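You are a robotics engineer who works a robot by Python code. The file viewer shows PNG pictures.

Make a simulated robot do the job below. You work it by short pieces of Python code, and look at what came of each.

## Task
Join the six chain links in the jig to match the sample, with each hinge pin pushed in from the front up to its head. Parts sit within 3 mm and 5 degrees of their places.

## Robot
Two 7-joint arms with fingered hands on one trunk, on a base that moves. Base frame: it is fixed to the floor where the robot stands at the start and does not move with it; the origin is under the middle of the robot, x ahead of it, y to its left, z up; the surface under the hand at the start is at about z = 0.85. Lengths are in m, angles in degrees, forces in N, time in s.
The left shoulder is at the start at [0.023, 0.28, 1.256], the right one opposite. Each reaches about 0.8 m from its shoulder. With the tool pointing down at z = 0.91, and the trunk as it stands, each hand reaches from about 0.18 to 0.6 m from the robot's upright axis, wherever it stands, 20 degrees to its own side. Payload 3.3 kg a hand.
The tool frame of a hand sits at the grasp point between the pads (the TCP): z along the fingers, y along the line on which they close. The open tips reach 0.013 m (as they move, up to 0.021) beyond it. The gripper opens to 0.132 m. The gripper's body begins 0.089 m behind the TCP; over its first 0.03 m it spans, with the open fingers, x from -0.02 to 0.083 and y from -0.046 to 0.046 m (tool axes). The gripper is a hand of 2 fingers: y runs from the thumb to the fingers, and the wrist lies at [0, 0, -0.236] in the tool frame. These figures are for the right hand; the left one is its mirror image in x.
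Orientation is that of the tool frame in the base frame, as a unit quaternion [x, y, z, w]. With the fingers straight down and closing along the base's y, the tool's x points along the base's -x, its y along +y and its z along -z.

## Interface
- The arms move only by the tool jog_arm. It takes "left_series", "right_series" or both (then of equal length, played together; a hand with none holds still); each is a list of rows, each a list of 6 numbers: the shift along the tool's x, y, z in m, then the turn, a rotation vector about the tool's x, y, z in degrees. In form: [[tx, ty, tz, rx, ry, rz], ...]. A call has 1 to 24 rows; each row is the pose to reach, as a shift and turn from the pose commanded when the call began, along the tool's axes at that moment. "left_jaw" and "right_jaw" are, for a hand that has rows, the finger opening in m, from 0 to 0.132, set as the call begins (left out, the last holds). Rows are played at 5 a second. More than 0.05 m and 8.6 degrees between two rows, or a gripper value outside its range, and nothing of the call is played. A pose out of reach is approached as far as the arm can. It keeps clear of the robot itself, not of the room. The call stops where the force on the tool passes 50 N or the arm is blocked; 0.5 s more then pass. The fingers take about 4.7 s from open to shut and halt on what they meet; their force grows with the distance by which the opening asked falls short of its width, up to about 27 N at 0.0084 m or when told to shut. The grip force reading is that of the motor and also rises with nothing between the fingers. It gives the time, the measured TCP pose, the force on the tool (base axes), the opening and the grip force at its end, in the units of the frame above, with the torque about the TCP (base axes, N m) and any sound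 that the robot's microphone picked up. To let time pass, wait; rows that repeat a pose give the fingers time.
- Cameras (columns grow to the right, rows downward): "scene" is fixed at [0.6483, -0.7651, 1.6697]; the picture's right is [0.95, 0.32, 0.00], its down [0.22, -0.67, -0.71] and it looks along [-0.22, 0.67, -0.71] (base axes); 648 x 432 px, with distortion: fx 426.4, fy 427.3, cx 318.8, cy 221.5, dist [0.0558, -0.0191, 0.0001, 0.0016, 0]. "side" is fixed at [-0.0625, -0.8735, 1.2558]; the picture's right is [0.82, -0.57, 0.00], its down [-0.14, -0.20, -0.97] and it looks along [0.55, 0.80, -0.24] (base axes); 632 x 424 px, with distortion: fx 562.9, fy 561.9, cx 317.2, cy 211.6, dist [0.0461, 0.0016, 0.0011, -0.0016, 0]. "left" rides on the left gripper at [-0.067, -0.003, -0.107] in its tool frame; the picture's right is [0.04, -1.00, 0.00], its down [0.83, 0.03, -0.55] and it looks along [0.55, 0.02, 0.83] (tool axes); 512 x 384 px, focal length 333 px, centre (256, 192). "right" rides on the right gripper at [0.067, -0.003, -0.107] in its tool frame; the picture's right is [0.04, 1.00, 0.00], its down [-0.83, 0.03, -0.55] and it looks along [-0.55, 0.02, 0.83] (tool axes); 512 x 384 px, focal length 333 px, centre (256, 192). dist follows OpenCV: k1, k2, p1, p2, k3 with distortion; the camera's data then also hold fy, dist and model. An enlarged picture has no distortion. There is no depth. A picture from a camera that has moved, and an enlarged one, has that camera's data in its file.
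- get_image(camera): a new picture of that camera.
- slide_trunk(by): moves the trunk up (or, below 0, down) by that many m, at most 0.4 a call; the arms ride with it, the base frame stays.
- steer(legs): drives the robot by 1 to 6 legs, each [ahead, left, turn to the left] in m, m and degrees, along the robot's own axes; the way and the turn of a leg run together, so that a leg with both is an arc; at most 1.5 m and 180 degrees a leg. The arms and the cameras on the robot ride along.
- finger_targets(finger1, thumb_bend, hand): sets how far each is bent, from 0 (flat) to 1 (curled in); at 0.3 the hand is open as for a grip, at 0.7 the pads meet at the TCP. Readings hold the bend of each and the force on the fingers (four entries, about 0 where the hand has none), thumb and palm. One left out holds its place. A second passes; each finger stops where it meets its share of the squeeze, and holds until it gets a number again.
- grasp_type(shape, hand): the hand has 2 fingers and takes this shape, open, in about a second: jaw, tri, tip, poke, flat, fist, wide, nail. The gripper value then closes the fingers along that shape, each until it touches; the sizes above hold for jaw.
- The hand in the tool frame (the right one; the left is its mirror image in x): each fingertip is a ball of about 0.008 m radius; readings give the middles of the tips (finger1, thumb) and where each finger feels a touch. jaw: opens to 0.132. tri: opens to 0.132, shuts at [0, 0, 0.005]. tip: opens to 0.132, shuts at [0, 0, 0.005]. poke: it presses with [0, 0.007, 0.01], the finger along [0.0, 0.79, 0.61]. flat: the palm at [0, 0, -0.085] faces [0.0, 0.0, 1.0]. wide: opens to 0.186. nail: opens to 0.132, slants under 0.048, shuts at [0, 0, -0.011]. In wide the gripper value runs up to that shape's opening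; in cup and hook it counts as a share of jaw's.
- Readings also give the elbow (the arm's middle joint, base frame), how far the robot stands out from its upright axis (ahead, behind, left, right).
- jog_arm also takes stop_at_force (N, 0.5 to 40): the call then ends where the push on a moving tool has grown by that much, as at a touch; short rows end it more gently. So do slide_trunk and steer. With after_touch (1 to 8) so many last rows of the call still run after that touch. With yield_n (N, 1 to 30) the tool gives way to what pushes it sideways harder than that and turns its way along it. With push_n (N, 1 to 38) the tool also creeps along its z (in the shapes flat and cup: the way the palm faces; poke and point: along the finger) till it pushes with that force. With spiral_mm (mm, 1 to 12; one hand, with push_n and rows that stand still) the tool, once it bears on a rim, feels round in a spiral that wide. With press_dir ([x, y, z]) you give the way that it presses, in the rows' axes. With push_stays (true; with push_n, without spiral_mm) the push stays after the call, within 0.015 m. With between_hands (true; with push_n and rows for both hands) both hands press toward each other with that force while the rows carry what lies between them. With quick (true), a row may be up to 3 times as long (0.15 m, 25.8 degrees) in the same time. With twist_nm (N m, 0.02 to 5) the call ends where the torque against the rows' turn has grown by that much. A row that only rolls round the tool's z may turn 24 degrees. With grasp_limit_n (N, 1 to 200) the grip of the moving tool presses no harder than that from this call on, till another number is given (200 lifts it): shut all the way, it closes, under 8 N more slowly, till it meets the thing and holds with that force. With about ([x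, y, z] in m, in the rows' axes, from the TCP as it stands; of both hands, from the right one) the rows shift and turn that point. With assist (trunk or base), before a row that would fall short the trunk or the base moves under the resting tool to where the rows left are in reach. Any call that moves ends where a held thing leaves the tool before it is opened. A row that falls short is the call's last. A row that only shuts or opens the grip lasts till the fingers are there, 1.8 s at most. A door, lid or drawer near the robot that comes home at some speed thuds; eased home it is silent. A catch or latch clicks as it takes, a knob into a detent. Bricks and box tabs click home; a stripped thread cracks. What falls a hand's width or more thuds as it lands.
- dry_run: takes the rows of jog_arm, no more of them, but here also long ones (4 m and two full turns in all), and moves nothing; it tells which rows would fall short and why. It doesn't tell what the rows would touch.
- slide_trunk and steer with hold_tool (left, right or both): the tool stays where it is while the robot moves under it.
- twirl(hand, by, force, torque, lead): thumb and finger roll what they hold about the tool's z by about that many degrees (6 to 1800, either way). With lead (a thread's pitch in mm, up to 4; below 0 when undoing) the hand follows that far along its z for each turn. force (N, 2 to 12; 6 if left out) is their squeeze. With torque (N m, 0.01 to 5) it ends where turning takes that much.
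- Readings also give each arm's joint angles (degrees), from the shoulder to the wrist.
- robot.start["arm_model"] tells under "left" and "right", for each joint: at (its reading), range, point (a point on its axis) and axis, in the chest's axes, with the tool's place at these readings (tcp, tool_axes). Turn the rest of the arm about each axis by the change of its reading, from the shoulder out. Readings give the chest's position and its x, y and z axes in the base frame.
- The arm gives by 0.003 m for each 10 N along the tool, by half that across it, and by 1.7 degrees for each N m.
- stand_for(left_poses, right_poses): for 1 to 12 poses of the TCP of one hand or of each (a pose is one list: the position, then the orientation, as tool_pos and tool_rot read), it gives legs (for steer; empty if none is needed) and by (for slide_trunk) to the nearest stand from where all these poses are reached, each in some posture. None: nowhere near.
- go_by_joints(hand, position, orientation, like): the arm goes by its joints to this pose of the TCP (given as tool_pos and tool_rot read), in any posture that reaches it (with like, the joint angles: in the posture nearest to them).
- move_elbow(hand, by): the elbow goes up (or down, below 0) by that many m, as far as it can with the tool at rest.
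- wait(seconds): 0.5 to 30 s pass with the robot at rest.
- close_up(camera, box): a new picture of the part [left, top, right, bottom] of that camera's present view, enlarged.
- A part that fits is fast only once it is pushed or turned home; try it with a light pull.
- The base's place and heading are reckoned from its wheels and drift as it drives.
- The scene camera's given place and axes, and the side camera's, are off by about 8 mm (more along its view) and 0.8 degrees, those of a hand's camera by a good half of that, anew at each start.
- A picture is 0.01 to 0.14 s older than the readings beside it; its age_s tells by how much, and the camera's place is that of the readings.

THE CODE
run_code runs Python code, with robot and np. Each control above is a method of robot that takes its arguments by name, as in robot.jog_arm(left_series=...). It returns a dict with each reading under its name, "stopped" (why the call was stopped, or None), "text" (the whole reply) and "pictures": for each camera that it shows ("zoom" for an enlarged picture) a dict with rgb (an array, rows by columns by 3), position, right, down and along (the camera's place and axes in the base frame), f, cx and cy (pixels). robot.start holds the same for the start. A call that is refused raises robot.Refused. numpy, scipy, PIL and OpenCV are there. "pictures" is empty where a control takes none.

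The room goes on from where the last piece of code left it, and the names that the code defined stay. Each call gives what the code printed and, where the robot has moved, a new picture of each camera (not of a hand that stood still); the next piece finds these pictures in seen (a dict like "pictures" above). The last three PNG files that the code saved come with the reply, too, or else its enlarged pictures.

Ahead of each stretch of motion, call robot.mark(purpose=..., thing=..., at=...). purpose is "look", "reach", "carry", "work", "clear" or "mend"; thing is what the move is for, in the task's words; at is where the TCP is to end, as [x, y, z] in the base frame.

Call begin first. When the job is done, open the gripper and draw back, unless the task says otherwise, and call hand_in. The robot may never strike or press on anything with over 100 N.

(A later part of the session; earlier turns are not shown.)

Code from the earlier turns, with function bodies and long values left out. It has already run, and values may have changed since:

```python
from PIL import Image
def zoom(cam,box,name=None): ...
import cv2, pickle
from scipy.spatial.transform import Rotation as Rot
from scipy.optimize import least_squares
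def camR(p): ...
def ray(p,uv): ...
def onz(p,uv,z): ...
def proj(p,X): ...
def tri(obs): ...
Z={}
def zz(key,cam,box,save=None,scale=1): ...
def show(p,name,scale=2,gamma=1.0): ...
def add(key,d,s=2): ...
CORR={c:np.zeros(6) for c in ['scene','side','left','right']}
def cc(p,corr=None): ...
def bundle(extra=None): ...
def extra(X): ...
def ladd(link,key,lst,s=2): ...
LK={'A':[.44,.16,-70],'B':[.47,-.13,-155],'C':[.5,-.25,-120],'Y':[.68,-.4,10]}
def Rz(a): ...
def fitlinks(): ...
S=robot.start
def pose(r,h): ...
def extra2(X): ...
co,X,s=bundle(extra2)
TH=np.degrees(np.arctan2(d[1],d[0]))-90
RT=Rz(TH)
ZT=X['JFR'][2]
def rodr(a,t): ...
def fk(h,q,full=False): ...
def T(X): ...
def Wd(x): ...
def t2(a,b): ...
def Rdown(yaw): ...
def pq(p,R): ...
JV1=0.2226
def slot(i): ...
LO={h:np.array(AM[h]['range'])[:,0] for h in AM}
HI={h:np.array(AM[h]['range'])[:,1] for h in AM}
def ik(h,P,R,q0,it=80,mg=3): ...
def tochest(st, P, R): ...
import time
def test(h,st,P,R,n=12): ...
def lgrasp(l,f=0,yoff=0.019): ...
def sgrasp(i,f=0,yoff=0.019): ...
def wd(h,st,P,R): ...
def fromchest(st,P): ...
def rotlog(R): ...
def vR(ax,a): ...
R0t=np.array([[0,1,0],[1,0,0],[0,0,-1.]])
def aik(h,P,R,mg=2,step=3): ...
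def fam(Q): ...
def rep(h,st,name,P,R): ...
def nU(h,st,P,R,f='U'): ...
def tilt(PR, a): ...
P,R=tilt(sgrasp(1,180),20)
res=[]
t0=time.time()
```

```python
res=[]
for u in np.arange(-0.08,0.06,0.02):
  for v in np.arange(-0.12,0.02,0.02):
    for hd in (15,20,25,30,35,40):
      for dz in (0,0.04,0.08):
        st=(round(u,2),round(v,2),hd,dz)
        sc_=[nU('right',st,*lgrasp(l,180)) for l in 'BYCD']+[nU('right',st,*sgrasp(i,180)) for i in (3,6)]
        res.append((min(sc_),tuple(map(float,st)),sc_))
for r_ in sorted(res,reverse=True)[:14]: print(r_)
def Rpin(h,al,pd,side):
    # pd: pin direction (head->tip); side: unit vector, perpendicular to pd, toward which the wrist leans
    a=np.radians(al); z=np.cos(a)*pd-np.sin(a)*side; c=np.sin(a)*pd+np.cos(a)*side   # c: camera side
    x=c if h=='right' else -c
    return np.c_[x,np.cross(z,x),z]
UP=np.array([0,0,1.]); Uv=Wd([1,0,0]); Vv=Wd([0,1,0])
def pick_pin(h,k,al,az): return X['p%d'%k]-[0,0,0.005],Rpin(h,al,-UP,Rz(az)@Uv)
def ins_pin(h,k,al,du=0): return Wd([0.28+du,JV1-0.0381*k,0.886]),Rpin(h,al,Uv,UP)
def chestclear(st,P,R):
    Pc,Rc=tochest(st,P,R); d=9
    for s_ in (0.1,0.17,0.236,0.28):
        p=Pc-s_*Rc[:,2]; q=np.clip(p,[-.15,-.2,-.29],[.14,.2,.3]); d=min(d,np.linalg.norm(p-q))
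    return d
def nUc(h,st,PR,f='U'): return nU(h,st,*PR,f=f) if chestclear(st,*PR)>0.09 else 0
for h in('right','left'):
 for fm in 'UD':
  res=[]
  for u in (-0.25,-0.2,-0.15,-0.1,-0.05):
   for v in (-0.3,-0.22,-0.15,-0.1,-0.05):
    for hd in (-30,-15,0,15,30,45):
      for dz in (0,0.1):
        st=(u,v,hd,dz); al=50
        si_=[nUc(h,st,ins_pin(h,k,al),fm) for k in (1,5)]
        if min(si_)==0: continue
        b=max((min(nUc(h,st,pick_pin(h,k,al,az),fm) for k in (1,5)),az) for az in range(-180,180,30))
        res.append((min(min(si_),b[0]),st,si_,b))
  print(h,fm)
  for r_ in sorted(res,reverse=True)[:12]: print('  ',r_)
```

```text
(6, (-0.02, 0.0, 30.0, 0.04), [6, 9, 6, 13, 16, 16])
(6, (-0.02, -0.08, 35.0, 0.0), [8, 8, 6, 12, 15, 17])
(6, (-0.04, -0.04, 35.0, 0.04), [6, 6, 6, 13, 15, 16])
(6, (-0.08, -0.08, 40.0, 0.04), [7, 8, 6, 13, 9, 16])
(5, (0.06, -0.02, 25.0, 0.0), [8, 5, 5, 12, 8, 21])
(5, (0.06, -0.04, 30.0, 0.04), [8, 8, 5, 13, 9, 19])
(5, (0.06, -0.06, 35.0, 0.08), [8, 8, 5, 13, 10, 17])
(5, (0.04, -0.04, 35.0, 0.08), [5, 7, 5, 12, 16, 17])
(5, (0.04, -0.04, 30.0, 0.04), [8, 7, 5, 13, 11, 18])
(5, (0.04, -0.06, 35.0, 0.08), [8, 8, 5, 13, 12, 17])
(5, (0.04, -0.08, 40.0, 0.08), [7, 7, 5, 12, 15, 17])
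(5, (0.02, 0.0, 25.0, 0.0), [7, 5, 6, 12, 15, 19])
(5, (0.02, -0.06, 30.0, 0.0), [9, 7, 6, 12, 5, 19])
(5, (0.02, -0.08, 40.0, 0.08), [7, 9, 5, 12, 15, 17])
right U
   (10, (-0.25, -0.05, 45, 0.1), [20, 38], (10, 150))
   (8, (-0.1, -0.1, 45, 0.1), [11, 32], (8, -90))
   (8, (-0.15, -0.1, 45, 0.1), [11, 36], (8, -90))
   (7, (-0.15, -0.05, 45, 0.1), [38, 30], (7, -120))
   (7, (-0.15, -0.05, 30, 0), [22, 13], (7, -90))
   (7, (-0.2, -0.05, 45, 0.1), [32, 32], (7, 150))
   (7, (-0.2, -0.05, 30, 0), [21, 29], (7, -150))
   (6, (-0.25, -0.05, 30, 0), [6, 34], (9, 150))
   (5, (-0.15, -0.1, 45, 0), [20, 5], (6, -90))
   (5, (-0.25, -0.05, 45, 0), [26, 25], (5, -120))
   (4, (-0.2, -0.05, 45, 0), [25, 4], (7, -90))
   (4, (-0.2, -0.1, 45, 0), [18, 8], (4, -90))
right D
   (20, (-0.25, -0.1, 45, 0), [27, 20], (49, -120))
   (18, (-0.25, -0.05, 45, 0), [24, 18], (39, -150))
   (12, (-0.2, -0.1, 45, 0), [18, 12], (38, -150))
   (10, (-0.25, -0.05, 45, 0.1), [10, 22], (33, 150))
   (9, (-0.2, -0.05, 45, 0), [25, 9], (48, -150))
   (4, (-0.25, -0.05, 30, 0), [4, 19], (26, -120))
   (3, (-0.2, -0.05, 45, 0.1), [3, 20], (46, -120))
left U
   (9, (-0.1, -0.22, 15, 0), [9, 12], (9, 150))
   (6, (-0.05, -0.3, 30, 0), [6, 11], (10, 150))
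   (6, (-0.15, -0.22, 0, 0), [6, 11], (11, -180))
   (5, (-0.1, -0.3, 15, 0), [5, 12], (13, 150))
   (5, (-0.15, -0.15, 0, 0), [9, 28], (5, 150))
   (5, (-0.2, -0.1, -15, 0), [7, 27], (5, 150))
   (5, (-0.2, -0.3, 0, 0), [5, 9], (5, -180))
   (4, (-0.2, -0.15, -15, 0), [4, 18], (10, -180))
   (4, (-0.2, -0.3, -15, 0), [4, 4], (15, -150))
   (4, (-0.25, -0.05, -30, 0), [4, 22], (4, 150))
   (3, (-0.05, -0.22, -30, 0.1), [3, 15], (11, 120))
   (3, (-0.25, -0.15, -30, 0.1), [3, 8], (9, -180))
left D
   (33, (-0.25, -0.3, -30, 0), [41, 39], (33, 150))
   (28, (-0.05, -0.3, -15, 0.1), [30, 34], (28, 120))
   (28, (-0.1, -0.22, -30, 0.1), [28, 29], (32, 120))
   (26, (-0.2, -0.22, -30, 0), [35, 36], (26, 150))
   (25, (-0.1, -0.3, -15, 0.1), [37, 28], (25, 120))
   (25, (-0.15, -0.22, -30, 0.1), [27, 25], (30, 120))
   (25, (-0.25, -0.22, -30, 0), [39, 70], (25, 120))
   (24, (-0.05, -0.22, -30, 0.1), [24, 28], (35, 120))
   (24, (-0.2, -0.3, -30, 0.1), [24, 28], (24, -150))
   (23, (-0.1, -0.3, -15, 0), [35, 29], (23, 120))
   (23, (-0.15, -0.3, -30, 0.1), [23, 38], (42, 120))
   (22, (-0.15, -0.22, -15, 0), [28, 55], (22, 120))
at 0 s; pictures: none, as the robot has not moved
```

```python
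from scipy.ndimage import map_coordinates, gaussian_filter
def prism(prof,a0,a1,axis,smooth=()):
    # prof: ccw convex 2D polygon; axis 0: (a,p,q)=(x,y,z); axis 1: (p,a,q)
    prof=np.array(prof,float); n=len(prof)
    mk=(lambda a,p:np.array([a,p[0],p[1]])) if axis==0 else (lambda a,p:np.array([p[0],a,p[1]]))
    N=[];D=[];E=[];Sm=[]
    for i in range(n):
        p,q=prof[i],prof[(i+1)%n]; d=q-p; nn=np.array([d[1],-d[0]])/np.linalg.norm(d)
        N.append(mk(0,nn));D.append(nn@p)
        E+=[(mk(a0,p),mk(a0,q)),(mk(a1,p),mk(a1,q))]
    for i in range(n):
        if i in smooth: Sm.append((mk(a0,prof[i]),mk(a1,prof[i]),N[i-1],N[i]))
        else: E.append((mk(a0,prof[i]),mk(a1,prof[i])))
    N+=[mk(1,(0,0)),mk(-1,(0,0))];D+=[a1,-a0]
    return dict(N=np.array(N),D=np.array(D),E=E,S=Sm)
def box(x0,x1,y0,y1,z0,z1): return prism([(y0,z0),(y1,z0),(y1,z1),(y0,z1)],x0,x1,0)
LM=dict(W=.0413,P=.0188,t=.0036,wb=.0212,lb=.0114,hb=.0094,kc=.0102,ki=.0105,r=.0068,zh=.0116,ph=.01905,rh=.0034)
def linkmodel(m=None):
    m=m or LM; g=type('o',(),m)
    parts=[box(g.wb,g.W,-g.P,g.P,0,g.t),box(-g.W,-g.wb,-g.P,g.P,0,g.t),box(-g.wb,g.wb,-g.lb,g.lb,0,g.hb)]
    for x0,x1,y in((-g.kc,g.kc,-g.ph),(g.ki,g.wb,g.ph),(-g.wb,-g.ki,g.ph)):
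        pr=[(y-g.r,0),(y+g.r,0)]+[(y+g.r*np.cos(a),g.zh+g.r*np.sin(a)) for a in np.linspace(0,np.pi,17)]
        k=prism(pr,x0,x1,0,range(2,19)); an=np.linspace(0,2*np.pi,21)
        for x in(x0,x1):
            c=[np.array([x,y+g.rh*np.cos(a),g.zh+g.rh*np.sin(a)]) for a in an]; k['E']+=list(zip(c[:-1],c[1:]))
        parts.append(k)
    return parts
JM=dict(w=.0498,L=.1424,h=.0217,wi=.0418,wc=.0438,hv=.0015,hr=.0035,bi=.1147,bo=.1379,bc=.0231,br=.0418,hb=.0058,cw=.0088,ci=.1109,hc=.0115)
def jigmodel(m=None):
    g=type('o',(),m or JM)
    parts=[box(-g.w,g.w,-g.L,g.L,-g.h,0)]
    pr=[(g.wi,0),(g.w,0),(g.w,g.hr),(g.wc,g.hr),(g.wi,g.hv)]
    parts+=[prism(pr,-g.L,g.L,1),prism([(-a,b) for a,b in pr[::-1]],-g.L,g.L,1)]
    for x0,x1 in((g.bc,g.br),(-g.br,-g.bc)):
        for y0,y1 in((g.bi,g.bo),(-g.bo,-g.bi)): parts.append(box(x0,x1,y0,y1,0,g.hb))
    parts.append(box(-g.cw,g.cw,g.ci,g.bo,0,g.hc))
    return parts
def samples(parts,camloc,ds):
    Ps=[];Ts=[]
    for k in parts:
        E=list(k['E'])+[(a,b) for a,b,n1,n2 in k['S'] if ((camloc-a)@n1)*((camloc-a)@n2)<0]
        for a,b in E:
            L=np.linalg.norm(b-a)
            if L<1e-6: continue
            n=max(1,int(round(L/ds))); s_=(np.arange(n)+.5)/n
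            Ps.append(a+s_[:,None]*(b-a));Ts.append(np.tile((b-a)/L,(n,1)))
    return np.concatenate(Ps),np.concatenate(Ts)
def hidden(Pw,o,objs,eps=5e-5):
    hid=np.zeros(len(Pw),bool)
    for ob in objs:
        Pl=(Pw-ob['p'])@ob['R']; ol=(o-ob['p'])@ob['R']; d=Pl-ol
        for k in ob['m']:
            num=(k['D']-eps-k['N']@ol)[None]; den=d@k['N'].T; den=np.where(np.abs(den)<1e-12,1e-12,den); t=num/den
            t0=np.where(den<0,t,0).max(1); t1=np.where(den>0,t,1).min(1); hid|=np.maximum(t0,0)<np.minimum(t1,1)
    return hid
def caphid(Pw,o,caps):
    hid=np.zeros(len(Pw),bool); d=Pw-o; L=np.linalg.norm(d,axis=1); d=d/L[:,None]
    for c,r in caps:
        t=np.clip(d@(c-o),0,L); hid|=np.linalg.norm(o+t[:,None]*d-c,axis=1)<r
    return hid
def handballs(r,hs=('left','right')):
    out=[]
    for h in hs:
        p,R=pose(r,h)
        for t in r[h+'_fingertips']:
            t=np.array(t)
            for s_ in np.arange(0,0.1,0.003):
                out.append((p+R@(t-[0,0,s_]),0.0098 if s_<0.014 else 0.014 if s_<0.04 else 0.02))
        for s_ in np.arange(0.11,0.3,0.02): out.append((p-R[:,2]*s_,0.05))
    return out
def visible(ob,p,objs,ds):
    o=np.array(p['position']); Pl,Tl=samples(ob['m'],(o-ob['p'])@ob['R'],ds)
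    Pw=Pl@ob['R'].T+ob['p']; uv=proj(p,Pw); H,W_=p['rgb'].shape[:2]
    ok=(uv[:,0]>4)&(uv[:,0]<W_-5)&(uv[:,1]>4)&(uv[:,1]<H-5)&((Pw-o)@p['along']>0.02)
    Pl,Tl,Pw=Pl[ok],Tl[ok],Pw[ok]
    ok=~hidden(Pw,o,objs)&~caphid(Pw,o,p.get('caps',[]))
    return Pl[ok],Tl[ok]
def findedges(p,Pw,Tw,rng):
    if 'g' not in p: p['g']=gaussian_filter(np.sqrt(p['rgb'].astype(float)+4)*16,(0.7,0.7,0))
    uv=proj(p,Pw); t=proj(p,Pw+1e-4*Tw)-uv; t/=np.linalg.norm(t,axis=1)[:,None]+1e-12; n=np.c_[-t[:,1],t[:,0]]
    s_=np.arange(-rng-1,rng+1.01,0.25); I=0
    for a in(-1.5,0,1.5):
        q=uv[:,None]+s_[None,:,None]*n[:,None]+a*t[:,None]
        I=I+np.stack([map_coordinates(p['g'][...,c],[q[...,1],q[...,0]],order=1,mode='nearest') for c in range(3)],-1)/3
    G=np.linalg.norm(I[:,6:]-I[:,:-6],axis=2)/1.5/1.73; s2=s_[3:-3]
    pk=np.zeros_like(G); pk[:,1:-1]=G[:,1:-1]*((G[:,1:-1]>=G[:,:-2])&(G[:,1:-1]>=G[:,2:]))
    j=(pk*np.exp(-0.5*(s2/(0.7*rng))**2)).argmax(1); g=pk[np.arange(len(j)),j]
    return uv+s2[j][:,None]*n,n,np.clip((g-1.0)/4,0,1)
def moved(ob,x): 
    return dict(ob,p=ob['p']+ob['R']@x[:3],R=ob['R']@Rot.from_rotvec(x[3:]).as_matrix())
def fitobj(ob,pics,others=(),dof=(0,1,5),rngs=(12,8,5,3,2),ds=0.001,prior=None):
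    dof=list(dof); ob0=ob; x=np.zeros(6)
    for rng in rngs:
        M=[]
        for p in pics:
            Pl,Tl=visible(ob,p,[ob]+list(others),ds)
            if len(Pl): M.append((p,Pl)+findedges(p,Pl@ob['R'].T+ob['p'],Tl@ob['R'].T,rng))
        def f(y):
            x=np.zeros(6);x[dof]=y; o2=moved(ob0,x)
            r=[w*((proj(p,Pl@o2['R'].T+o2['p'])-q)*n).sum(1) for p,Pl,q,n,w in M]
            if prior is not None: r.append(np.tile((x/prior)[dof]*0.5,40))
            return np.concatenate(r)
        s_=least_squares(f,x[dof],loss='cauchy',f_scale=max(0.6,rng/4),x_scale=np.array([1e-3]*3+[.02]*3)[dof])
        x=np.zeros(6);x[dof]=s_.x; ob=moved(ob0,x)
    w=np.concatenate([m[4] for m in M]); ob['q']=(int((w>.5).sum()),round(float(np.median(np.abs(s_.fun[:len(w)][w>.5]))),2))
    return ob
def overlay(p,objs,name=None,scale=2,gamma=0.75,ds=0.001):
    a=(255*(p['rgb']/255.)**gamma).astype(np.uint8); a=cv2.resize(a,None,fx=scale,fy=scale,interpolation=cv2.INTER_CUBIC)
    cols=[(255,0,0),(0,255,0),(0,200,255),(255,0,255)]
    for i,ob in enumerate(objs):
        Pl,_=visible(ob,p,objs,ds)
        if len(Pl):
            for u,v in (proj(p,Pl@ob['R'].T+ob['p'])+.5)*scale-.5: cv2.circle(a,(int(round(u)),int(round(v))),1 if scale>=2 else 0,cols[i%4],-1)
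    if name: Image.fromarray(a).save(name)
    return a
LMOD=linkmodel(); JMOD=jigmodel()
JIG=dict(m=JMOD,p=Wd([0.3548,0.1079,0.8721]),R=RT.copy())
LINK={l:dict(m=LMOD,p=np.array([*LK[l][:2],ZT]),R=Rz(LK[l][2])) for l in LK}
def desc(ob,ref=None):
    if ref is None: return 'T(mm) %s rpy %s %s'%((T(ob['p'])*1000).round(2),Rot.from_matrix(RT.T@ob['R']).as_euler('xyz',degrees=True).round(2),ob.get('q'))
    return 'rel(mm) %s rpy %s %s'%((ref['R'].T@(ob['p']-ref['p'])*1000).round(2),Rot.from_matrix(ref['R'].T@ob['R']).as_euler('xyz',degrees=True).round(2),ob.get('q'))
t0=time.time()
for k in('r_A','sc_rack'):
    o=fitobj(LINK['A'],[cc(Z[k])]); print(k,desc(o))
o=fitobj(LINK['C'],[cc(Z['si_C'])]); print(desc(o)); overlay(cc(Z['si_C']),[o],'a.png')
for k in('sc_jig','si_jig','l_jigL','r_jig'):
    o=fitobj(JIG,[cc(Z[k])],rngs=(4,3,2),ds=0.002); print(k,desc(o))
overlay(cc(Z['r_jig']),[o],'b.png',gamma=.6)
print(time.time()-t0)
for i in (1,2): rep('left',(0,0,-TH,0),i,*tilt(sgrasp(i,180),25))
for l in 'AE': rep('left',(0,0,-TH,0),l,*tilt(lgrasp(l,180),25))
```

```text
r_A T(mm) [462.31  -8.53 850.4 ] rpy [  0.     0.   -93.01] (595, 0.42)
sc_rack T(mm) [461.87  -8.1  850.4 ] rpy [  0.     0.   -93.07] (747, 0.27)
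T(mm) [ 405.47 -380.4   850.4 ] rpy [   0.      0.   -140.65] (562, 0.44)
sc_jig T(mm) [354.75 107.99 872.1 ] rpy [ 0.    0.   -0.03] (1482, 0.36)
si_jig T(mm) [355.08 107.91 872.1 ] rpy [0.   0.   0.09] (1476, 0.48)
l_jigL T(mm) [354.48 108.09 872.1 ] rpy [ 0.    0.   -0.12] (433, 0.58)
r_jig T(mm) [355.31 107.03 872.1 ] rpy [ 0.    0.   -0.26] (595, 0.52)
1.2197833061218262
left 1 {'U': 8}
       U [  98.   24. -125.  120.  -82.   -0.   24.] [0.408 0.252 1.272]
       U [ 109.   14. -144.  122.  -61.    4.   27.] [0.397 0.208 1.325]
left 2 {'U': 9}
       U [  97.   17. -123.  115.  -82.    4.   25.] [0.406 0.216 1.271]
       U [ 110.    6. -143.  117.  -58.   10.   29.] [0.386 0.17  1.329]
left A {'D': 36, 'U': 22}
       U [  35.   10.  -61.   94.   56. -102.  110.] [0.288 0.217 1.023]
       U [ 105.   -5. -143.   95.  -46.  -13.  -64.] [0.369 0.116 1.304]
       D [  27.   -9.   -8.   88.  -82. -106. -164.] [0.241 0.155 1.012]
       D [  34.   10.  -60.   94.   53. -101.  112.] [0.286 0.219 1.021]
left E {'I': 13, 'D': 40, 'U': 7}
       U [  71.   37.  -67.   28.  -64.  -37. -131.] [0.393 0.317 1.183]
       U [  90.   31. -145.   43.  -49.   12.  -84.] [0.405 0.293 1.231]
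       D [  64.   38.  -44.   32.  -61.  -53. -143.] [0.384 0.33  1.164]
       D [73.  8. 76. 31. 62. -7. 40.] [0.396 0.224 1.177]
at 0 s; pictures: a.png, b.png
```

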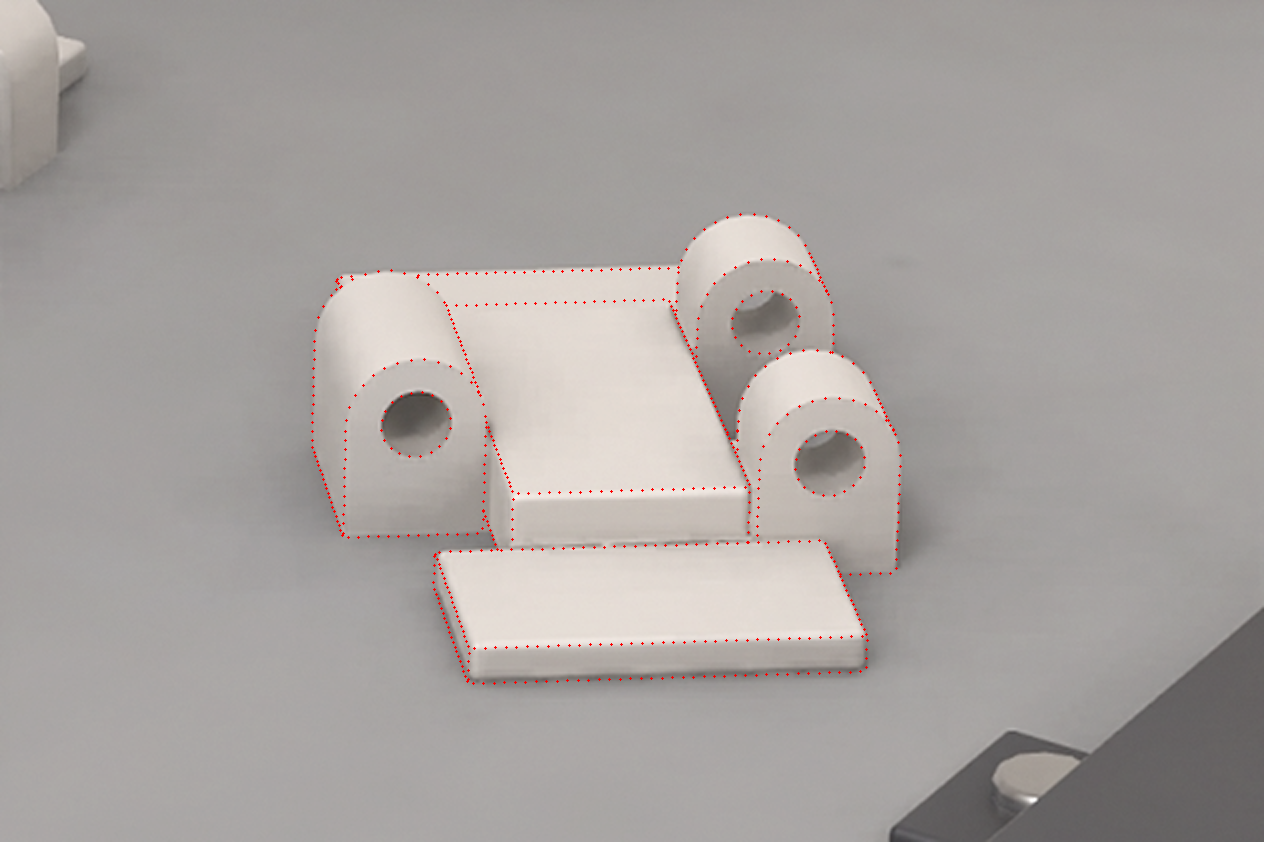

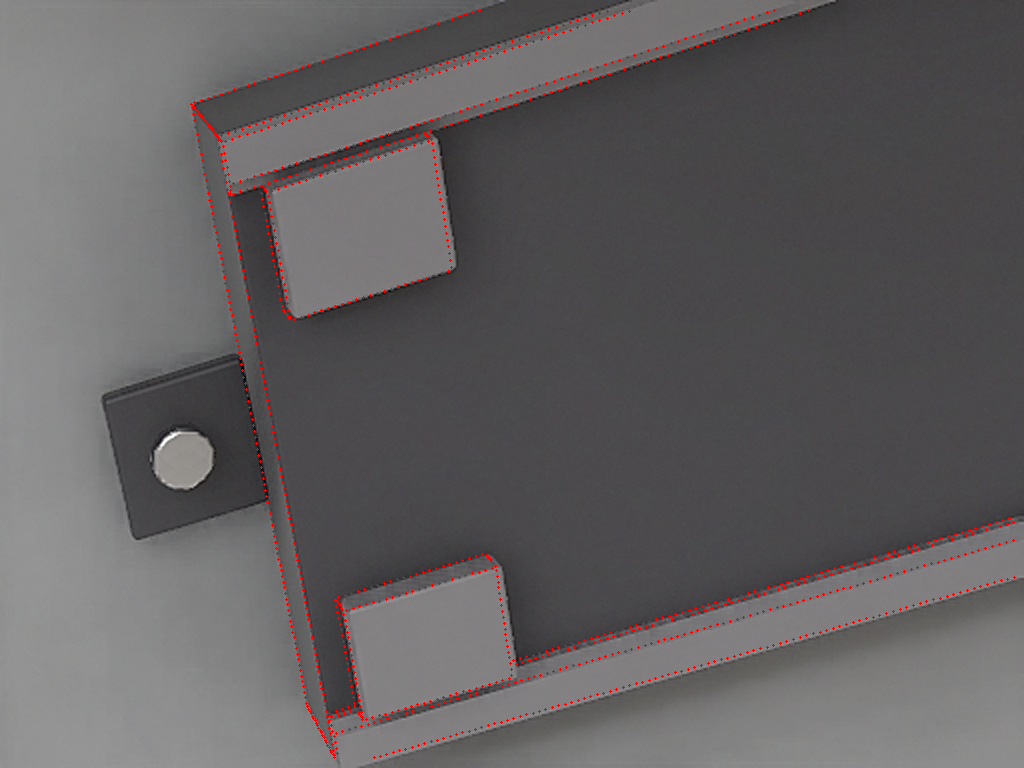

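```python
from scipy.spatial.transform import Slerp
from scipy.interpolate import PchipInterpolator
LAST=S; LOG=[]
def ease(n): 
    t=np.arange(1,n+1)/n; return 0.35*t+0.65*(1-np.cos(np.pi*t))/2
def curve(p0,R0,wps,n=None,vmax=0.045,wmax=8.0):
    # wps: [(P,R or None)...]; corners rounded; orientation spread over the way between given R's
    P=[np.array(p0)]+[np.array(w[0]) for w in wps]
    L=np.r_[0,np.cumsum([np.linalg.norm(b-a)+1e-6 for a,b in zip(P[:-1],P[1:])])]
    Rs=[R0]+[w[1] for w in wps]; idx=[i for i,r in enumerate(Rs) if r is not None]
    if idx[-1]!=len(Rs)-1: Rs[-1]=Rs[idx[-1]]; idx.append(len(Rs)-1)
    RR=Slerp(L[idx],Rot.from_matrix([Rs[i] for i in idx]))(L)
    c=np.r_[0,np.cumsum(np.maximum(np.diff(L)/vmax,np.degrees((RR[:-1].inv()*RR[1:]).magnitude())/wmax))]
    N=400; g=np.linspace(0,c[-1],N)
    Pg=np.stack([np.interp(g,c,np.array(P)[:,i]) for i in range(3)],1); Qg=Slerp(c,RR)(np.clip(g,0,c[-1])).as_quat()
    for i in range(1,N):
        if Qg[i]@Qg[i-1]<0: Qg[i]*=-1
    A=np.c_[Pg,Qg]
    if len(wps)>1:
        sg=min(0.6,0.45*np.diff(c).min()+0.1*np.diff(c).mean())/c[-1]*N
        B=np.r_[2*A[0]-A[:0:-1],A,2*A[-1]-A[-2::-1]]; A=gaussian_filter(B,(sg,0))[N-1:2*N-1]
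    m=n or max(2,int(np.ceil(c[-1])))
    while True:
        B=np.stack([np.interp(ease(m)*c[-1],g,A[:,i]) for i in range(7)],1)
        Ps=np.r_[[p0],B[:,:3]]; Rq=Rot.from_quat(np.r_[[Qg[0]],B[:,3:]])
        if np.linalg.norm(np.diff(Ps,axis=0),axis=1).max()<=vmax and np.degrees((Rq[:-1].inv()*Rq[1:]).magnitude()).max()<=wmax: break
        m+=1
    return list(zip(Ps[1:],Rq[1:].as_matrix()))
def torows(p0,R0,path): return [list(map(float,np.r_[R0.T@(p-p0),np.degrees(Rot.from_matrix(R0.T@R).as_rotvec())])) for p,R in path]
def status(r,h):
    p,R=pose(r,h)
    print(h,'t',r['t'],'stop',r['stopped'],'T',(T(p)*1000).round(1),'F(T)',T(r[h+'_force']).round(1),'w',r[h+'_grip_width'],'g',r[h+'_gripper_force'],'q',r[h+'_joint angles'],'elb',T(r[h+'_elbow']).round(3))
    ex=[l for l in r['text'].split('\n') if l and not l.startswith(('left_','right_','t:','trunk','robot x','stands','chest'))]
    if ex: print('   ',ex)
def call(**kw):
    global LAST
    LAST=robot.jog_arm(**kw); LOG.append({k:v for k,v in LAST.items() if k!='pictures'}); return LAST
def go(h,wps,jaw=None,n=None,vmax=0.045,dry=False,hold=0,**kw):
    p0,R0=pose(LAST,h); path=curve(p0,R0,wps,n,vmax); path+=path[-1:]*hold
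    if dry:
        st_=int(np.ceil(len(path)/24)); print(len(path),robot.dry_run(**{h+'_series':torows(p0,R0,path[::-1][::st_][::-1])})['text']); return
    while path:
        a={h+'_series':torows(p0,R0,path[:24])}
        if jaw is not None: a[h+'_jaw']=jaw
        r=call(**a,**kw); p0,R0=path[:24][-1]; path=path[24:]
        if r['stopped']: break
    status(r,h); p,R=pose(r,h); print('    err mm',(T(p-p0)*1000).round(1),'deg',T(np.degrees(rotlog(R@R0.T))).round(2))
    return r
def grasp_pose(ob,a=0,y=0.016,z=0.0126):
    R=ob['R']@Rdown(180)@Rot.from_euler('y',-a,degrees=True).as_matrix()
    return ob['p']+ob['R']@[0,y,z]-0.005*R[:,2],R
def mark(purpose,thing,at): robot.mark(purpose=purpose,thing=thing,at=[float(x) for x in at])
Pg,Rg=grasp_pose(LINK['A'],20)
w=[(Pg+[0,0,0.10],Rg),(Pg+[0,0,0.03],Rg)]
go('left',w,dry=True)
mark('reach','chain link',Pg)
r=go('left',w,jaw=0.06,n=14)
print(r['text'])
```

```text
10 every row is in reach
left fingertips at the last pose, as now bent (base frame): [[0.43, 0.227, 0.894], [0.474, 0.085, 0.894]]
left t 3.8 stop None T [473.4  -9.3 898.9] F(T) [ 0.7 -0.5  0.2] w 0.0592 g 0.0 q [102.1, 5.9, -124.3, 95.9, -61.9, -11.4, -73.5] elb [0.391 0.16  1.3  ]
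    ["left joints allow a turn about the tool's z of: [110.0, -250.0]"]
    err mm [-2.8  0.   1.2] deg [ 0.11 -0.05 -0.09]
t: 3.8
left_tool_pos: [0.4473, 0.1554, 0.8989]
left_tool_rot: [-0.147, 0.974, 0.027, 0.172]
left_force: [0.8, -0.2, 0.2]
left_torque: [-0.01, -0.02, -0.02]
left_grip_width: 0.0592
left_gripper_force: 0.0
left_shape: jaw
left_bend: [0.52, 0.52]
left_finger forces: [0.0, 0.0, 0.0, 0.1, 0.0, 0.0]
left_fingertips: [[0.0002, 0.0379, 0.0043], [-0.0003, -0.0379, 0.0046]]
left_joint angles: [102.1, 5.9, -124.3, 95.9, -61.9, -11.4, -73.5]
left_elbow: [0.3111, 0.286, 1.2998]
right_tool_pos: [0.2839, -0.0189, 1.1902]
right_tool_rot: [0.0, 1.0, -0.001, -0.001]
right_force: [0.2, 0.2, -0.3]
right_torque: [-0.03, -0.03, -0.06]
right_grip_width: 0.1318
right_gripper_force: 0.1
right_shape: jaw
right_bend: [0.3, 0.3]
right_finger forces: [0.0, 0.0, 0.0, 0.1, 0.2, 0.1]
right_fingertips: [[-0.0008, 0.0741, 0.0042], [-0.0001, -0.0739, 0.0052]]
right_joint angles: [138.6, -5.2, -91.1, 89.6, -83.8, 47.5, 97.0]
right_elbow: [0.2129, -0.2244, 1.4695]
left joints allow a turn about the tool's z of: [110.0, -250.0]
trunk travel left (down, up): [-0.537, 0.223]
robot x, y, heading: [0.0021, -0.0003, -0.1]
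stands out: [0.493, 0.28, 0.349, 0.336]
chest position: [0.0081, 0.0004, 1.2555]
chest axes: [[0.9999, 0.0, -0.0162], [0.0, 1.0, -0.0005], [0.0162, 0.0005, 0.9999]]
at 4 s; pictures: scene, left, side
```

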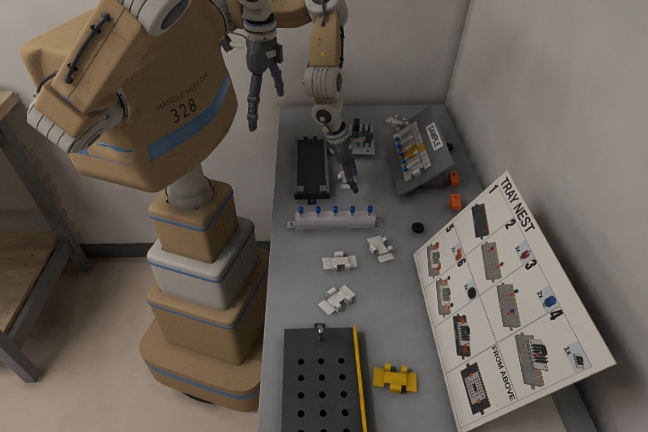

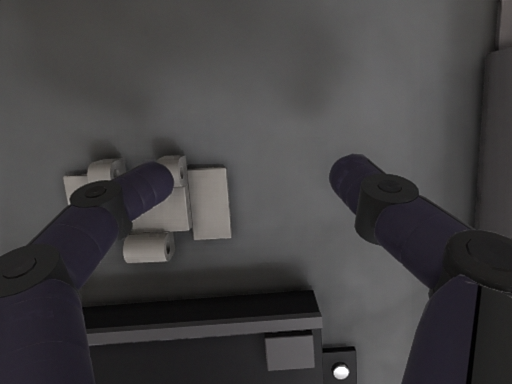

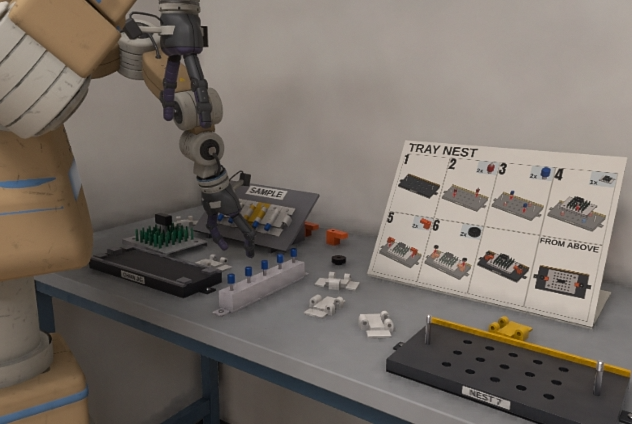

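```python
def full(cam):
    p=dict(robot.get_image(camera=cam)['pictures'][cam]); p['cam']=cam; p['caps']=handballs(LAST); return p
def boxaround(cam,pts,minw=None,pad=1.15):
    if cam in('scene','side'): p=cc(Z['sc0' if cam=='scene' else 'si0'])
    else: p=cc(full(cam))
    uv=proj(p,np.array(pts)); H,W_=p['rgb'].shape[:2]; c=(uv.max(0)+uv.min(0))/2; e=(uv.max(0)-uv.min(0))*pad
    w=min(W_,max(e[0],e[1]*W_/H,minw or W_/6)); h=w*H/W_
    x0=np.clip(c[0]-w/2,0,W_-w); y0=np.clip(c[1]-h/2,0,H-h)
    return [int(x0),int(y0),int(x0+w),int(y0+h)]
def snap(cam,pts,minw=None,pad=1.15):
    p=dict(zoom(cam,boxaround(cam,pts,minw,pad))); p['cam']=cam; p['caps']=handballs(LAST); p['read']={k:v for k,v in LAST.items() if k!='pictures'}; return p
def lpts(ob): return np.array([[x,y,z] for x in(-.042,.042) for y in(-.026,.026) for z in(0,.018)])@ob['R'].T+ob['p']
pf=full('left')
a=onz(cc(pf),(231,238),ZT+.0036); b=onz(cc(pf),(226,168),ZT+.0036); c=onz(cc(pf),(64,177),ZT+.0036)
print(T(a),T(b),T(c))
ex=(b-c)/np.linalg.norm(b-c); o=dict(m=LMOD,p=np.r_[((a+c)/2)[:2],ZT],R=Rz(np.degrees(np.arctan2(ex[1],ex[0]))))
pl=snap('left',lpts(o)); ps=snap('scene',lpts(o)); pi_=snap('side',lpts(o))
for p in(pl,ps,pi_):
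    o2=fitobj(o,[cc(p)],[JIG]); print(p['cam'],desc(o2))
oA=fitobj(o,[cc(ps),cc(pi_)],[JIG]); print(desc(oA))
overlay(cc(pl),[oA],'a.png'); overlay(cc(ps),[oA,JIG],'b.png',ds=0.002); overlay(cc(pi_),[oA,JIG],'c.png',ds=0.002)
for l in 'BCDYE':
    p=snap('scene',lpts(LINK[l])); o2=fitobj(LINK[l],[cc(p)],rngs=(4,3,2)); print(l,desc(o2),desc(LINK[l]))
```

```text
[0.4403 0.0071 0.854 ] [0.4774 0.0056 0.854 ] [0.48   0.0877 0.854 ]
left T(mm) [460.32  47.69 850.4 ] rpy [  0.     0.   -91.72] (384, 0.53)
scene T(mm) [460.1   47.53 850.4 ] rpy [  0.     0.   -92.13] (254, 0.27)
side T(mm) [459.07  47.11 850.4 ] rpy [  0.     0.   -92.11] (432, 0.26)
T(mm) [459.73  47.55 850.4 ] rpy [  0.     0.   -91.95] (657, 0.53)
B T(mm) [ 419.11 -271.6   850.4 ] rpy [   0.      0.   -175.77] (675, 0.45) T(mm) [ 419.18 -272.04  850.4 ] rpy [   0.      0.   -176.09] None
C T(mm) [ 405.93 -380.31  850.4 ] rpy [   0.      0.   -140.64] (712, 0.29) T(mm) [ 405.85 -380.32  850.4 ] rpy [   0.     0.  -140.6] None
D T(mm) [ 525.38 -228.67  850.4 ] rpy [  0.     0.   -71.71] (676, 0.28) T(mm) [ 525.2  -228.79  850.4 ] rpy [  0.     0.   -71.75] None
Y T(mm) [ 507.67 -568.47  850.4 ] rpy [ 0.    0.   -9.48] (743, 0.52) T(mm) [ 507.66 -568.59  850.4 ] rpy [ 0.    0.   -9.26] None
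E T(mm) [660.87 353.09 850.4 ] rpy [  0.    0.  -40.8] (479, 0.44) T(mm) [660.95 352.92 850.4 ] rpy [  0.     0.   -40.35] None
at 4 s; pictures: a.png, b.png, c.png
```

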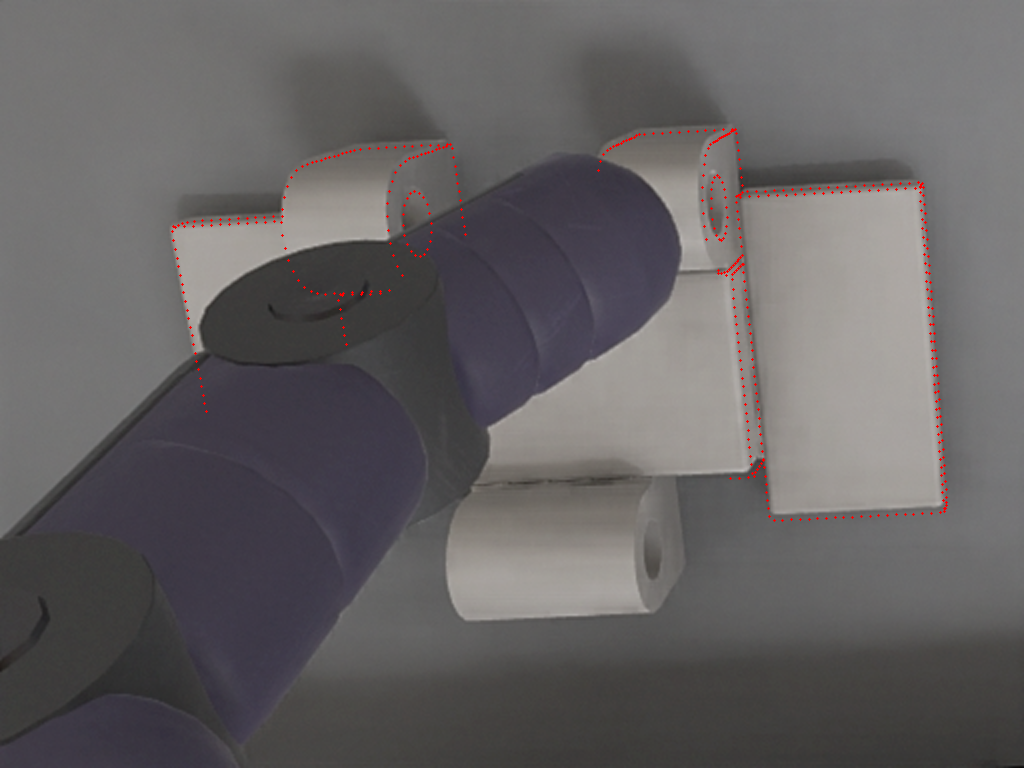

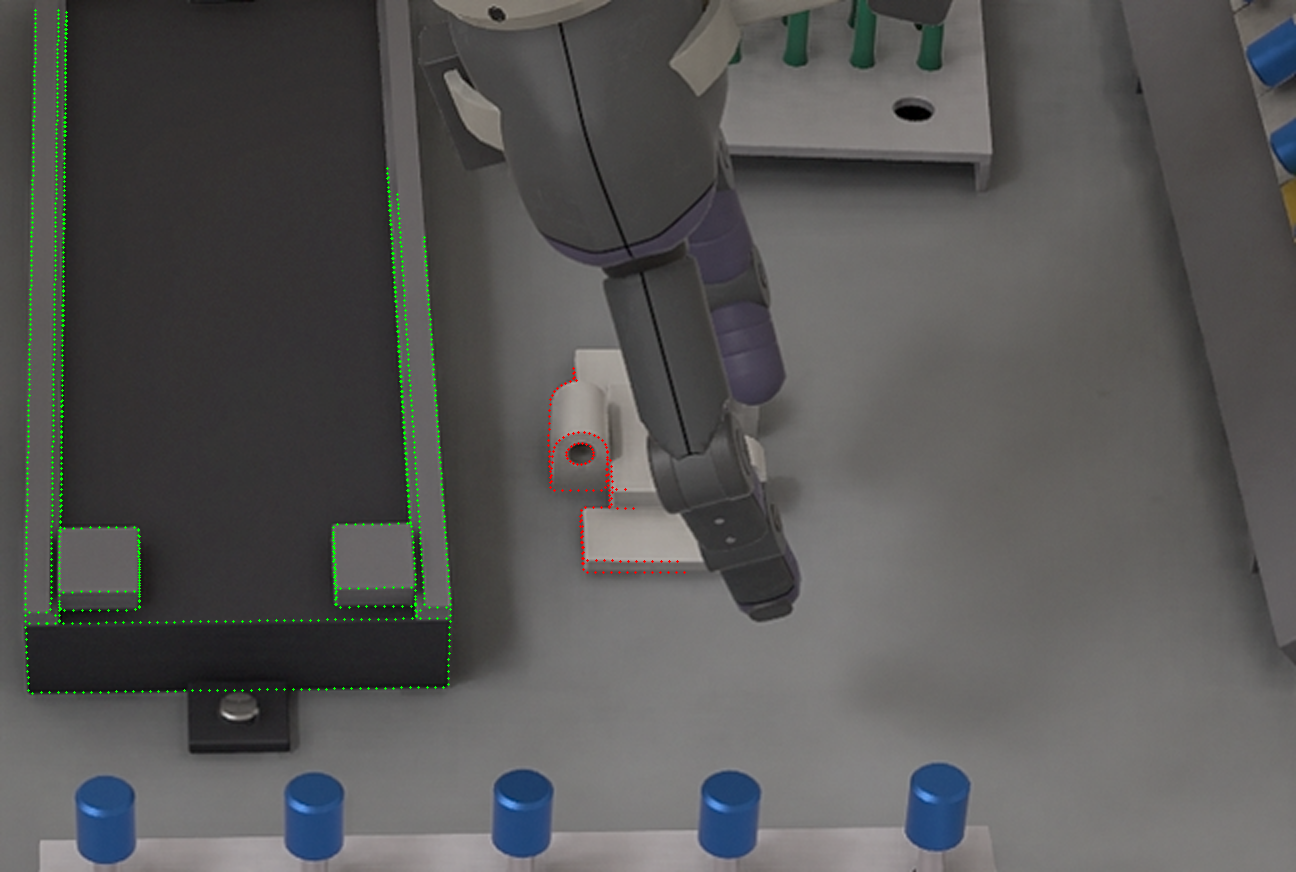

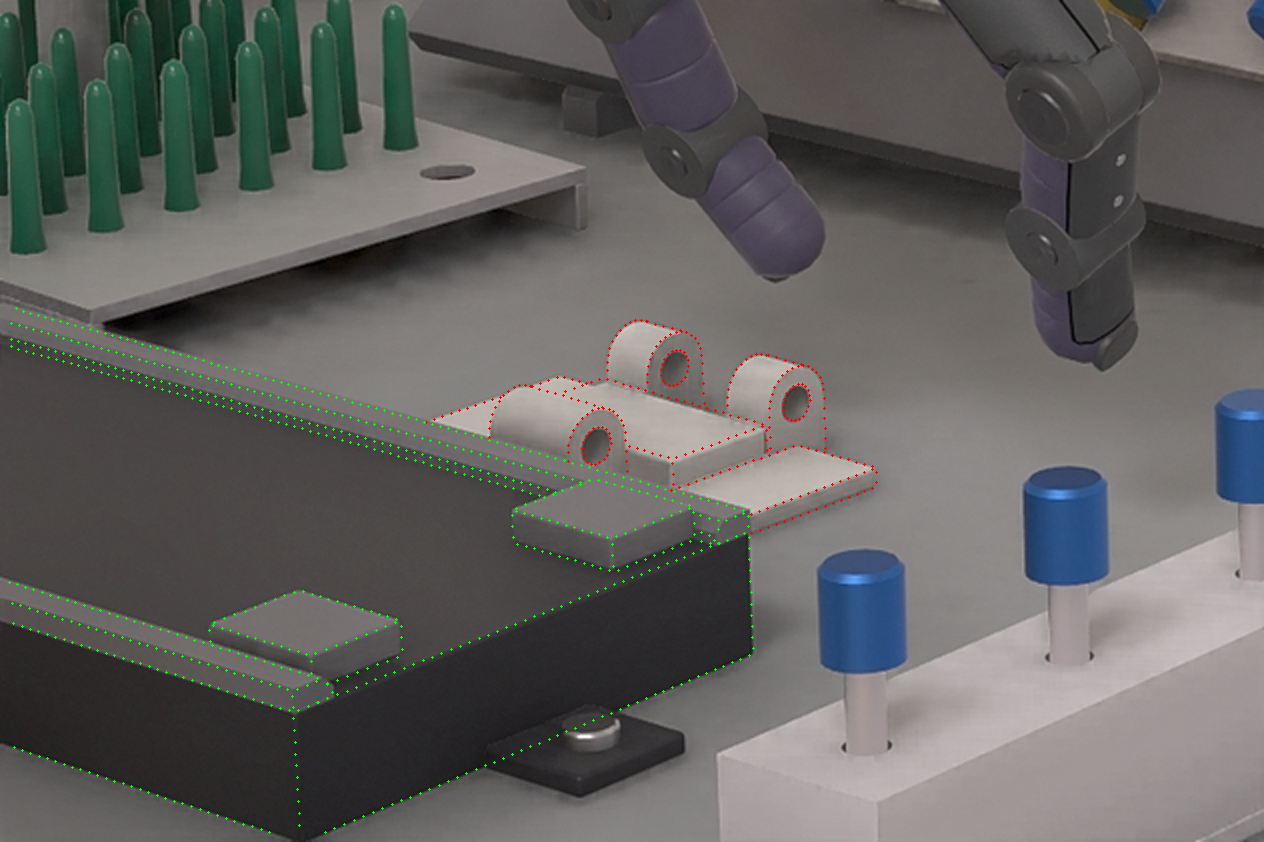

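```python
def handballs(r,hs=('left','right')):
    out=[]
    for h in hs:
        p,R=pose(r,h)
        for t in r[h+'_fingertips']:
            t=np.array(t); sg=np.sign(t[1]); m=np.array([0,sg*(0.037+0.36*abs(t[1])),-0.04]); b=np.array([0,sg*0.025,-0.09])
            for s_ in np.linspace(0,1,16): out.append((p+R@(t+(m-t)*s_),0.0095 if s_<0.3 else 0.0135))
            for s_ in np.linspace(0,1,8): out.append((p+R@(m+(b-m)*s_),0.016))
        for s_ in np.arange(0.125,0.3,0.02): out.append((p-R[:,2]*s_,0.04))
    return out
def tips(r,h):
    p,R=pose(r,h); return [p+R@np.array(t) for t in r[h+'_fingertips']]
def drawballs(p,a,cs,scale=2,rad=0.008):
    for c in cs:
        d=c-p['position']; d/=np.linalg.norm(d); e1=np.cross(d,[0.3,0.1,1]); e1/=np.linalg.norm(e1); e2=np.cross(d,e1)
        an=np.linspace(0,2*np.pi,40)
        for u,v in (proj(p,c+rad*(np.cos(an)[:,None]*e1+np.sin(an)[:,None]*e2))+.5)*scale-.5: cv2.circle(a,(int(round(u)),int(round(v))),1,(255,255,0),-1)
    return a
tp=tips(LAST,'left')
ims=[]
for cam in('left','side','scene'):
    p=cc(snap(cam,tp,pad=1.4)); a=drawballs(p,overlay(p,[],None),tp)
    row=[]
    for c in tp:
        u,v=(proj(p,c)[0]*2).astype(int); row.append(np.array(Image.fromarray(a).crop((u-130,v-130,u+130,v+130))))
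    ims.append(np.vstack(row))
Image.fromarray(np.hstack(ims)).save('a.png')
LINK['A']=oA
```

```text
at 4 s; pictures: a.png
```

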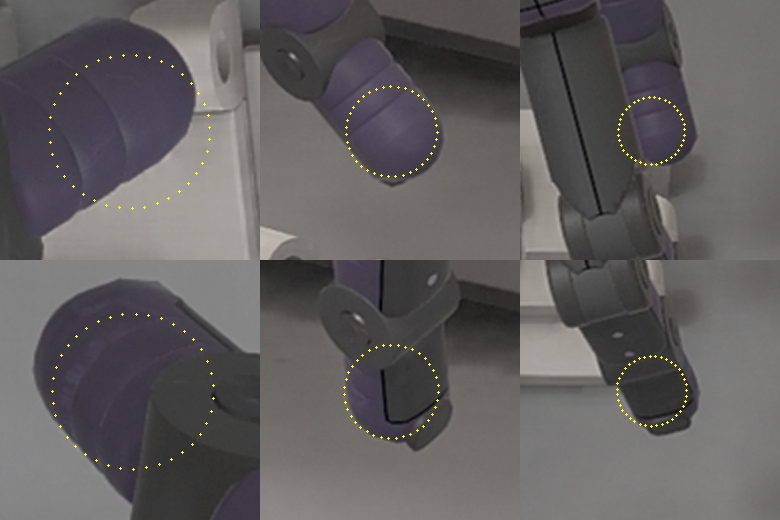

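```python
def nomtips(r,h):
    t=np.array(r[h+'_fingertips']); y=(t[0,1]-t[1,1])/2; p,R=pose(r,h)
    return [(p+R@[0,s_*y,0.0048],R@np.array([0,-s_*0.9,0.5])) for s_ in(1,-1)]
def calib_tips(h,views):
    co={h:CORR[h].copy()}; x=np.r_[co[h][:3],0.0082]
    def arcs(p,r,rad):
        Ps=[];Ts=[]
        for c,dr in nomtips(r,h):
            d=c-p['position']; d/=np.linalg.norm(d); e1=dr-(dr@d)*d; e1/=np.linalg.norm(e1); e2=np.cross(d,e1)
            an=np.radians(np.linspace(-50,50,30))[:,None]
            Ps.append(c+rad*(np.cos(an)*e1+np.sin(an)*e2));Ts.append(-np.sin(an)*e1+np.cos(an)*e2)
        return np.concatenate(Ps),np.concatenate(Ts)
    for k in (1,.6,.3,.15,.1):
        M=[]
        for p,r in views:
            co[h][:3]=x[:3]; q=cc(p,co); a=p['rgb'].astype(float); q['g']=np.repeat(gaussian_filter((a[...,2]-a[...,1])/(a.sum(2)+30)*900,1.0)[...,None],3,2)
            M.append((p,r)+findedges(q,*arcs(q,r,x[3]),max(2,k*p['f']/30)))
        def f(y):
            co[h][:3]=y[:3]
            return np.concatenate([w*((proj(cc(p,co),arcs(cc(p,co),r,y[3])[0])-q)*n).sum(1) for p,r,q,n,w in M]+[[(y[3]-0.0082)/1e-5]])
        s_=least_squares(f,x,loss='soft_l1',x_scale=1e-3); x=s_.x
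    print(h,x*1000,np.median(np.abs(s_.fun))); return x
pt=snap('left',tp,pad=1.4)
p0=dict(S['pictures']['left'],cam='left')
x1=calib_tips('left',[(pt,LAST)]); x2=calib_tips('left',[(p0,S)]); x3=calib_tips('left',[(pt,LAST),(p0,S)])
pr=full('right'); x4=calib_tips('right',[(pr,LAST),(dict(S['pictures']['right'],cam='right'),S)])
CORR['left'][:3]=x3[:3]; CORR['right'][:3]=x4[:3]
p=cc(pt); Image.fromarray(drawballs(p,overlay(p,[],None),[c for c,_ in nomtips(LAST,'left')],rad=.0082)[200:560]).save('a.png')
pl['caps']=pf['caps']=handballs(LAST)
o2=fitobj(moved(oA,np.array([.0015,-.003,0,0,0,0])),[cc(pl)],[JIG],dof=(0,1,2,5)); print(desc(o2))
o3=fitobj(o2,[cc(pl)],[JIG],dof=range(6),rngs=(3,2)); print(desc(o3))
j2=fitobj(dict(JIG,p=JIG['p']+o2['p']-oA['p']),[cc(pf)],dof=(0,1,2,5),rngs=(4,3,2)); print(desc(j2))
```

```text
left [1.7092 1.3607 5.0645 8.1993] 0.21412449227352226
left [ 2.052  -1.6621  3.693   8.1999] 0.2418794696211819
left [1.7048 1.3375 5.0509 8.1992] 0.043914512884808334
right [ 1.4612 -4.2839 -1.4783  8.1999] 0.5121941509359861
T(mm) [457.05  46.52 849.35] rpy [  0.     0.   -91.86] (448, 0.38)
T(mm) [457.03  46.51 849.37] rpy [ -0.18  -0.05 -91.82] (445, 0.35)
T(mm) [352.57 106.67 872.68] rpy [0.   0.   0.11] (693, 0.27)
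at 4 s; pictures: a.png
```

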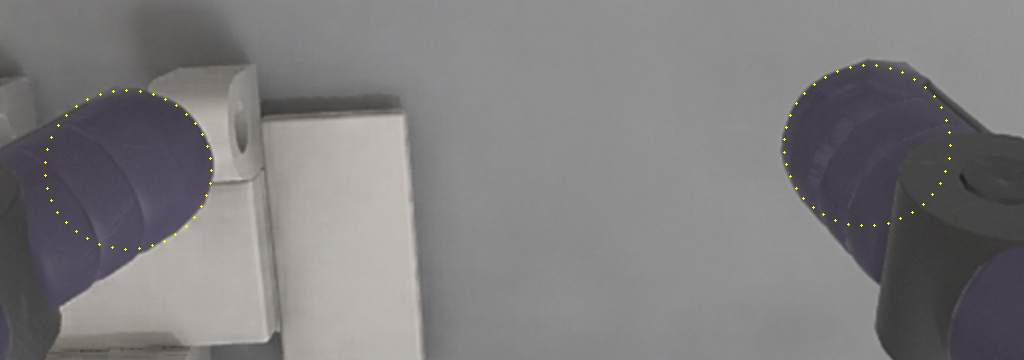

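```python
oh=dict(o2,p=np.r_[o2['p'][:2],0.8502])
Pg,Rg=grasp_pose(oh,20,y=0.019,z=0.0130)
mark('reach','chain link',Pg)
r=go('left',[(Pg+[0,0,0.028],Rg),(Pg,Rg)],n=9)
def tipsrel(ob,h): return np.array([ob['R'].T@(c-ob['p'])*1000 for c,_ in nomtips(LAST,h)]).round(2)
pl=snap('left',lpts(oh)); oh=fitobj(oh,[cc(pl)],dof=(0,1,2,5)); print(desc(oh)); print(tipsrel(oh,'left'))
overlay(cc(pl),[oh],'a.png',scale=1.5)
p=cc(snap('side',lpts(oA))); Image.fromarray(drawballs(p,overlay(p,[oA],None),[c+oA['p']-oh['p'] for c,_ in nomtips(LAST,'left')],rad=.0082)[200:620,300:1000]).save('b.png')
```

```text
left t 6.1 stop None T [477.4  45.2 869.1] F(T) [0.9 1.  4.7] w 0.0592 g 0.0 q [97.3, 15.7, -124.7, 102.0, -61.5, -19.8, -76.1] elb [0.407 0.208 1.274]
    ["left joints allow a turn about the tool's z of: [100.0, -260.0]"]
    err mm [ 3.  -0.7  1.2] deg [ 0.18 -0.11  0.31]
T(mm) [456.91  44.24 847.71] rpy [  0.     0.   -92.11] (504, 0.37)
[[-39.27  21.7   17.01]
 [ 35.73  22.43  16.76]]
at 6 s; pictures: scene, left, side, a.png, b.png
```

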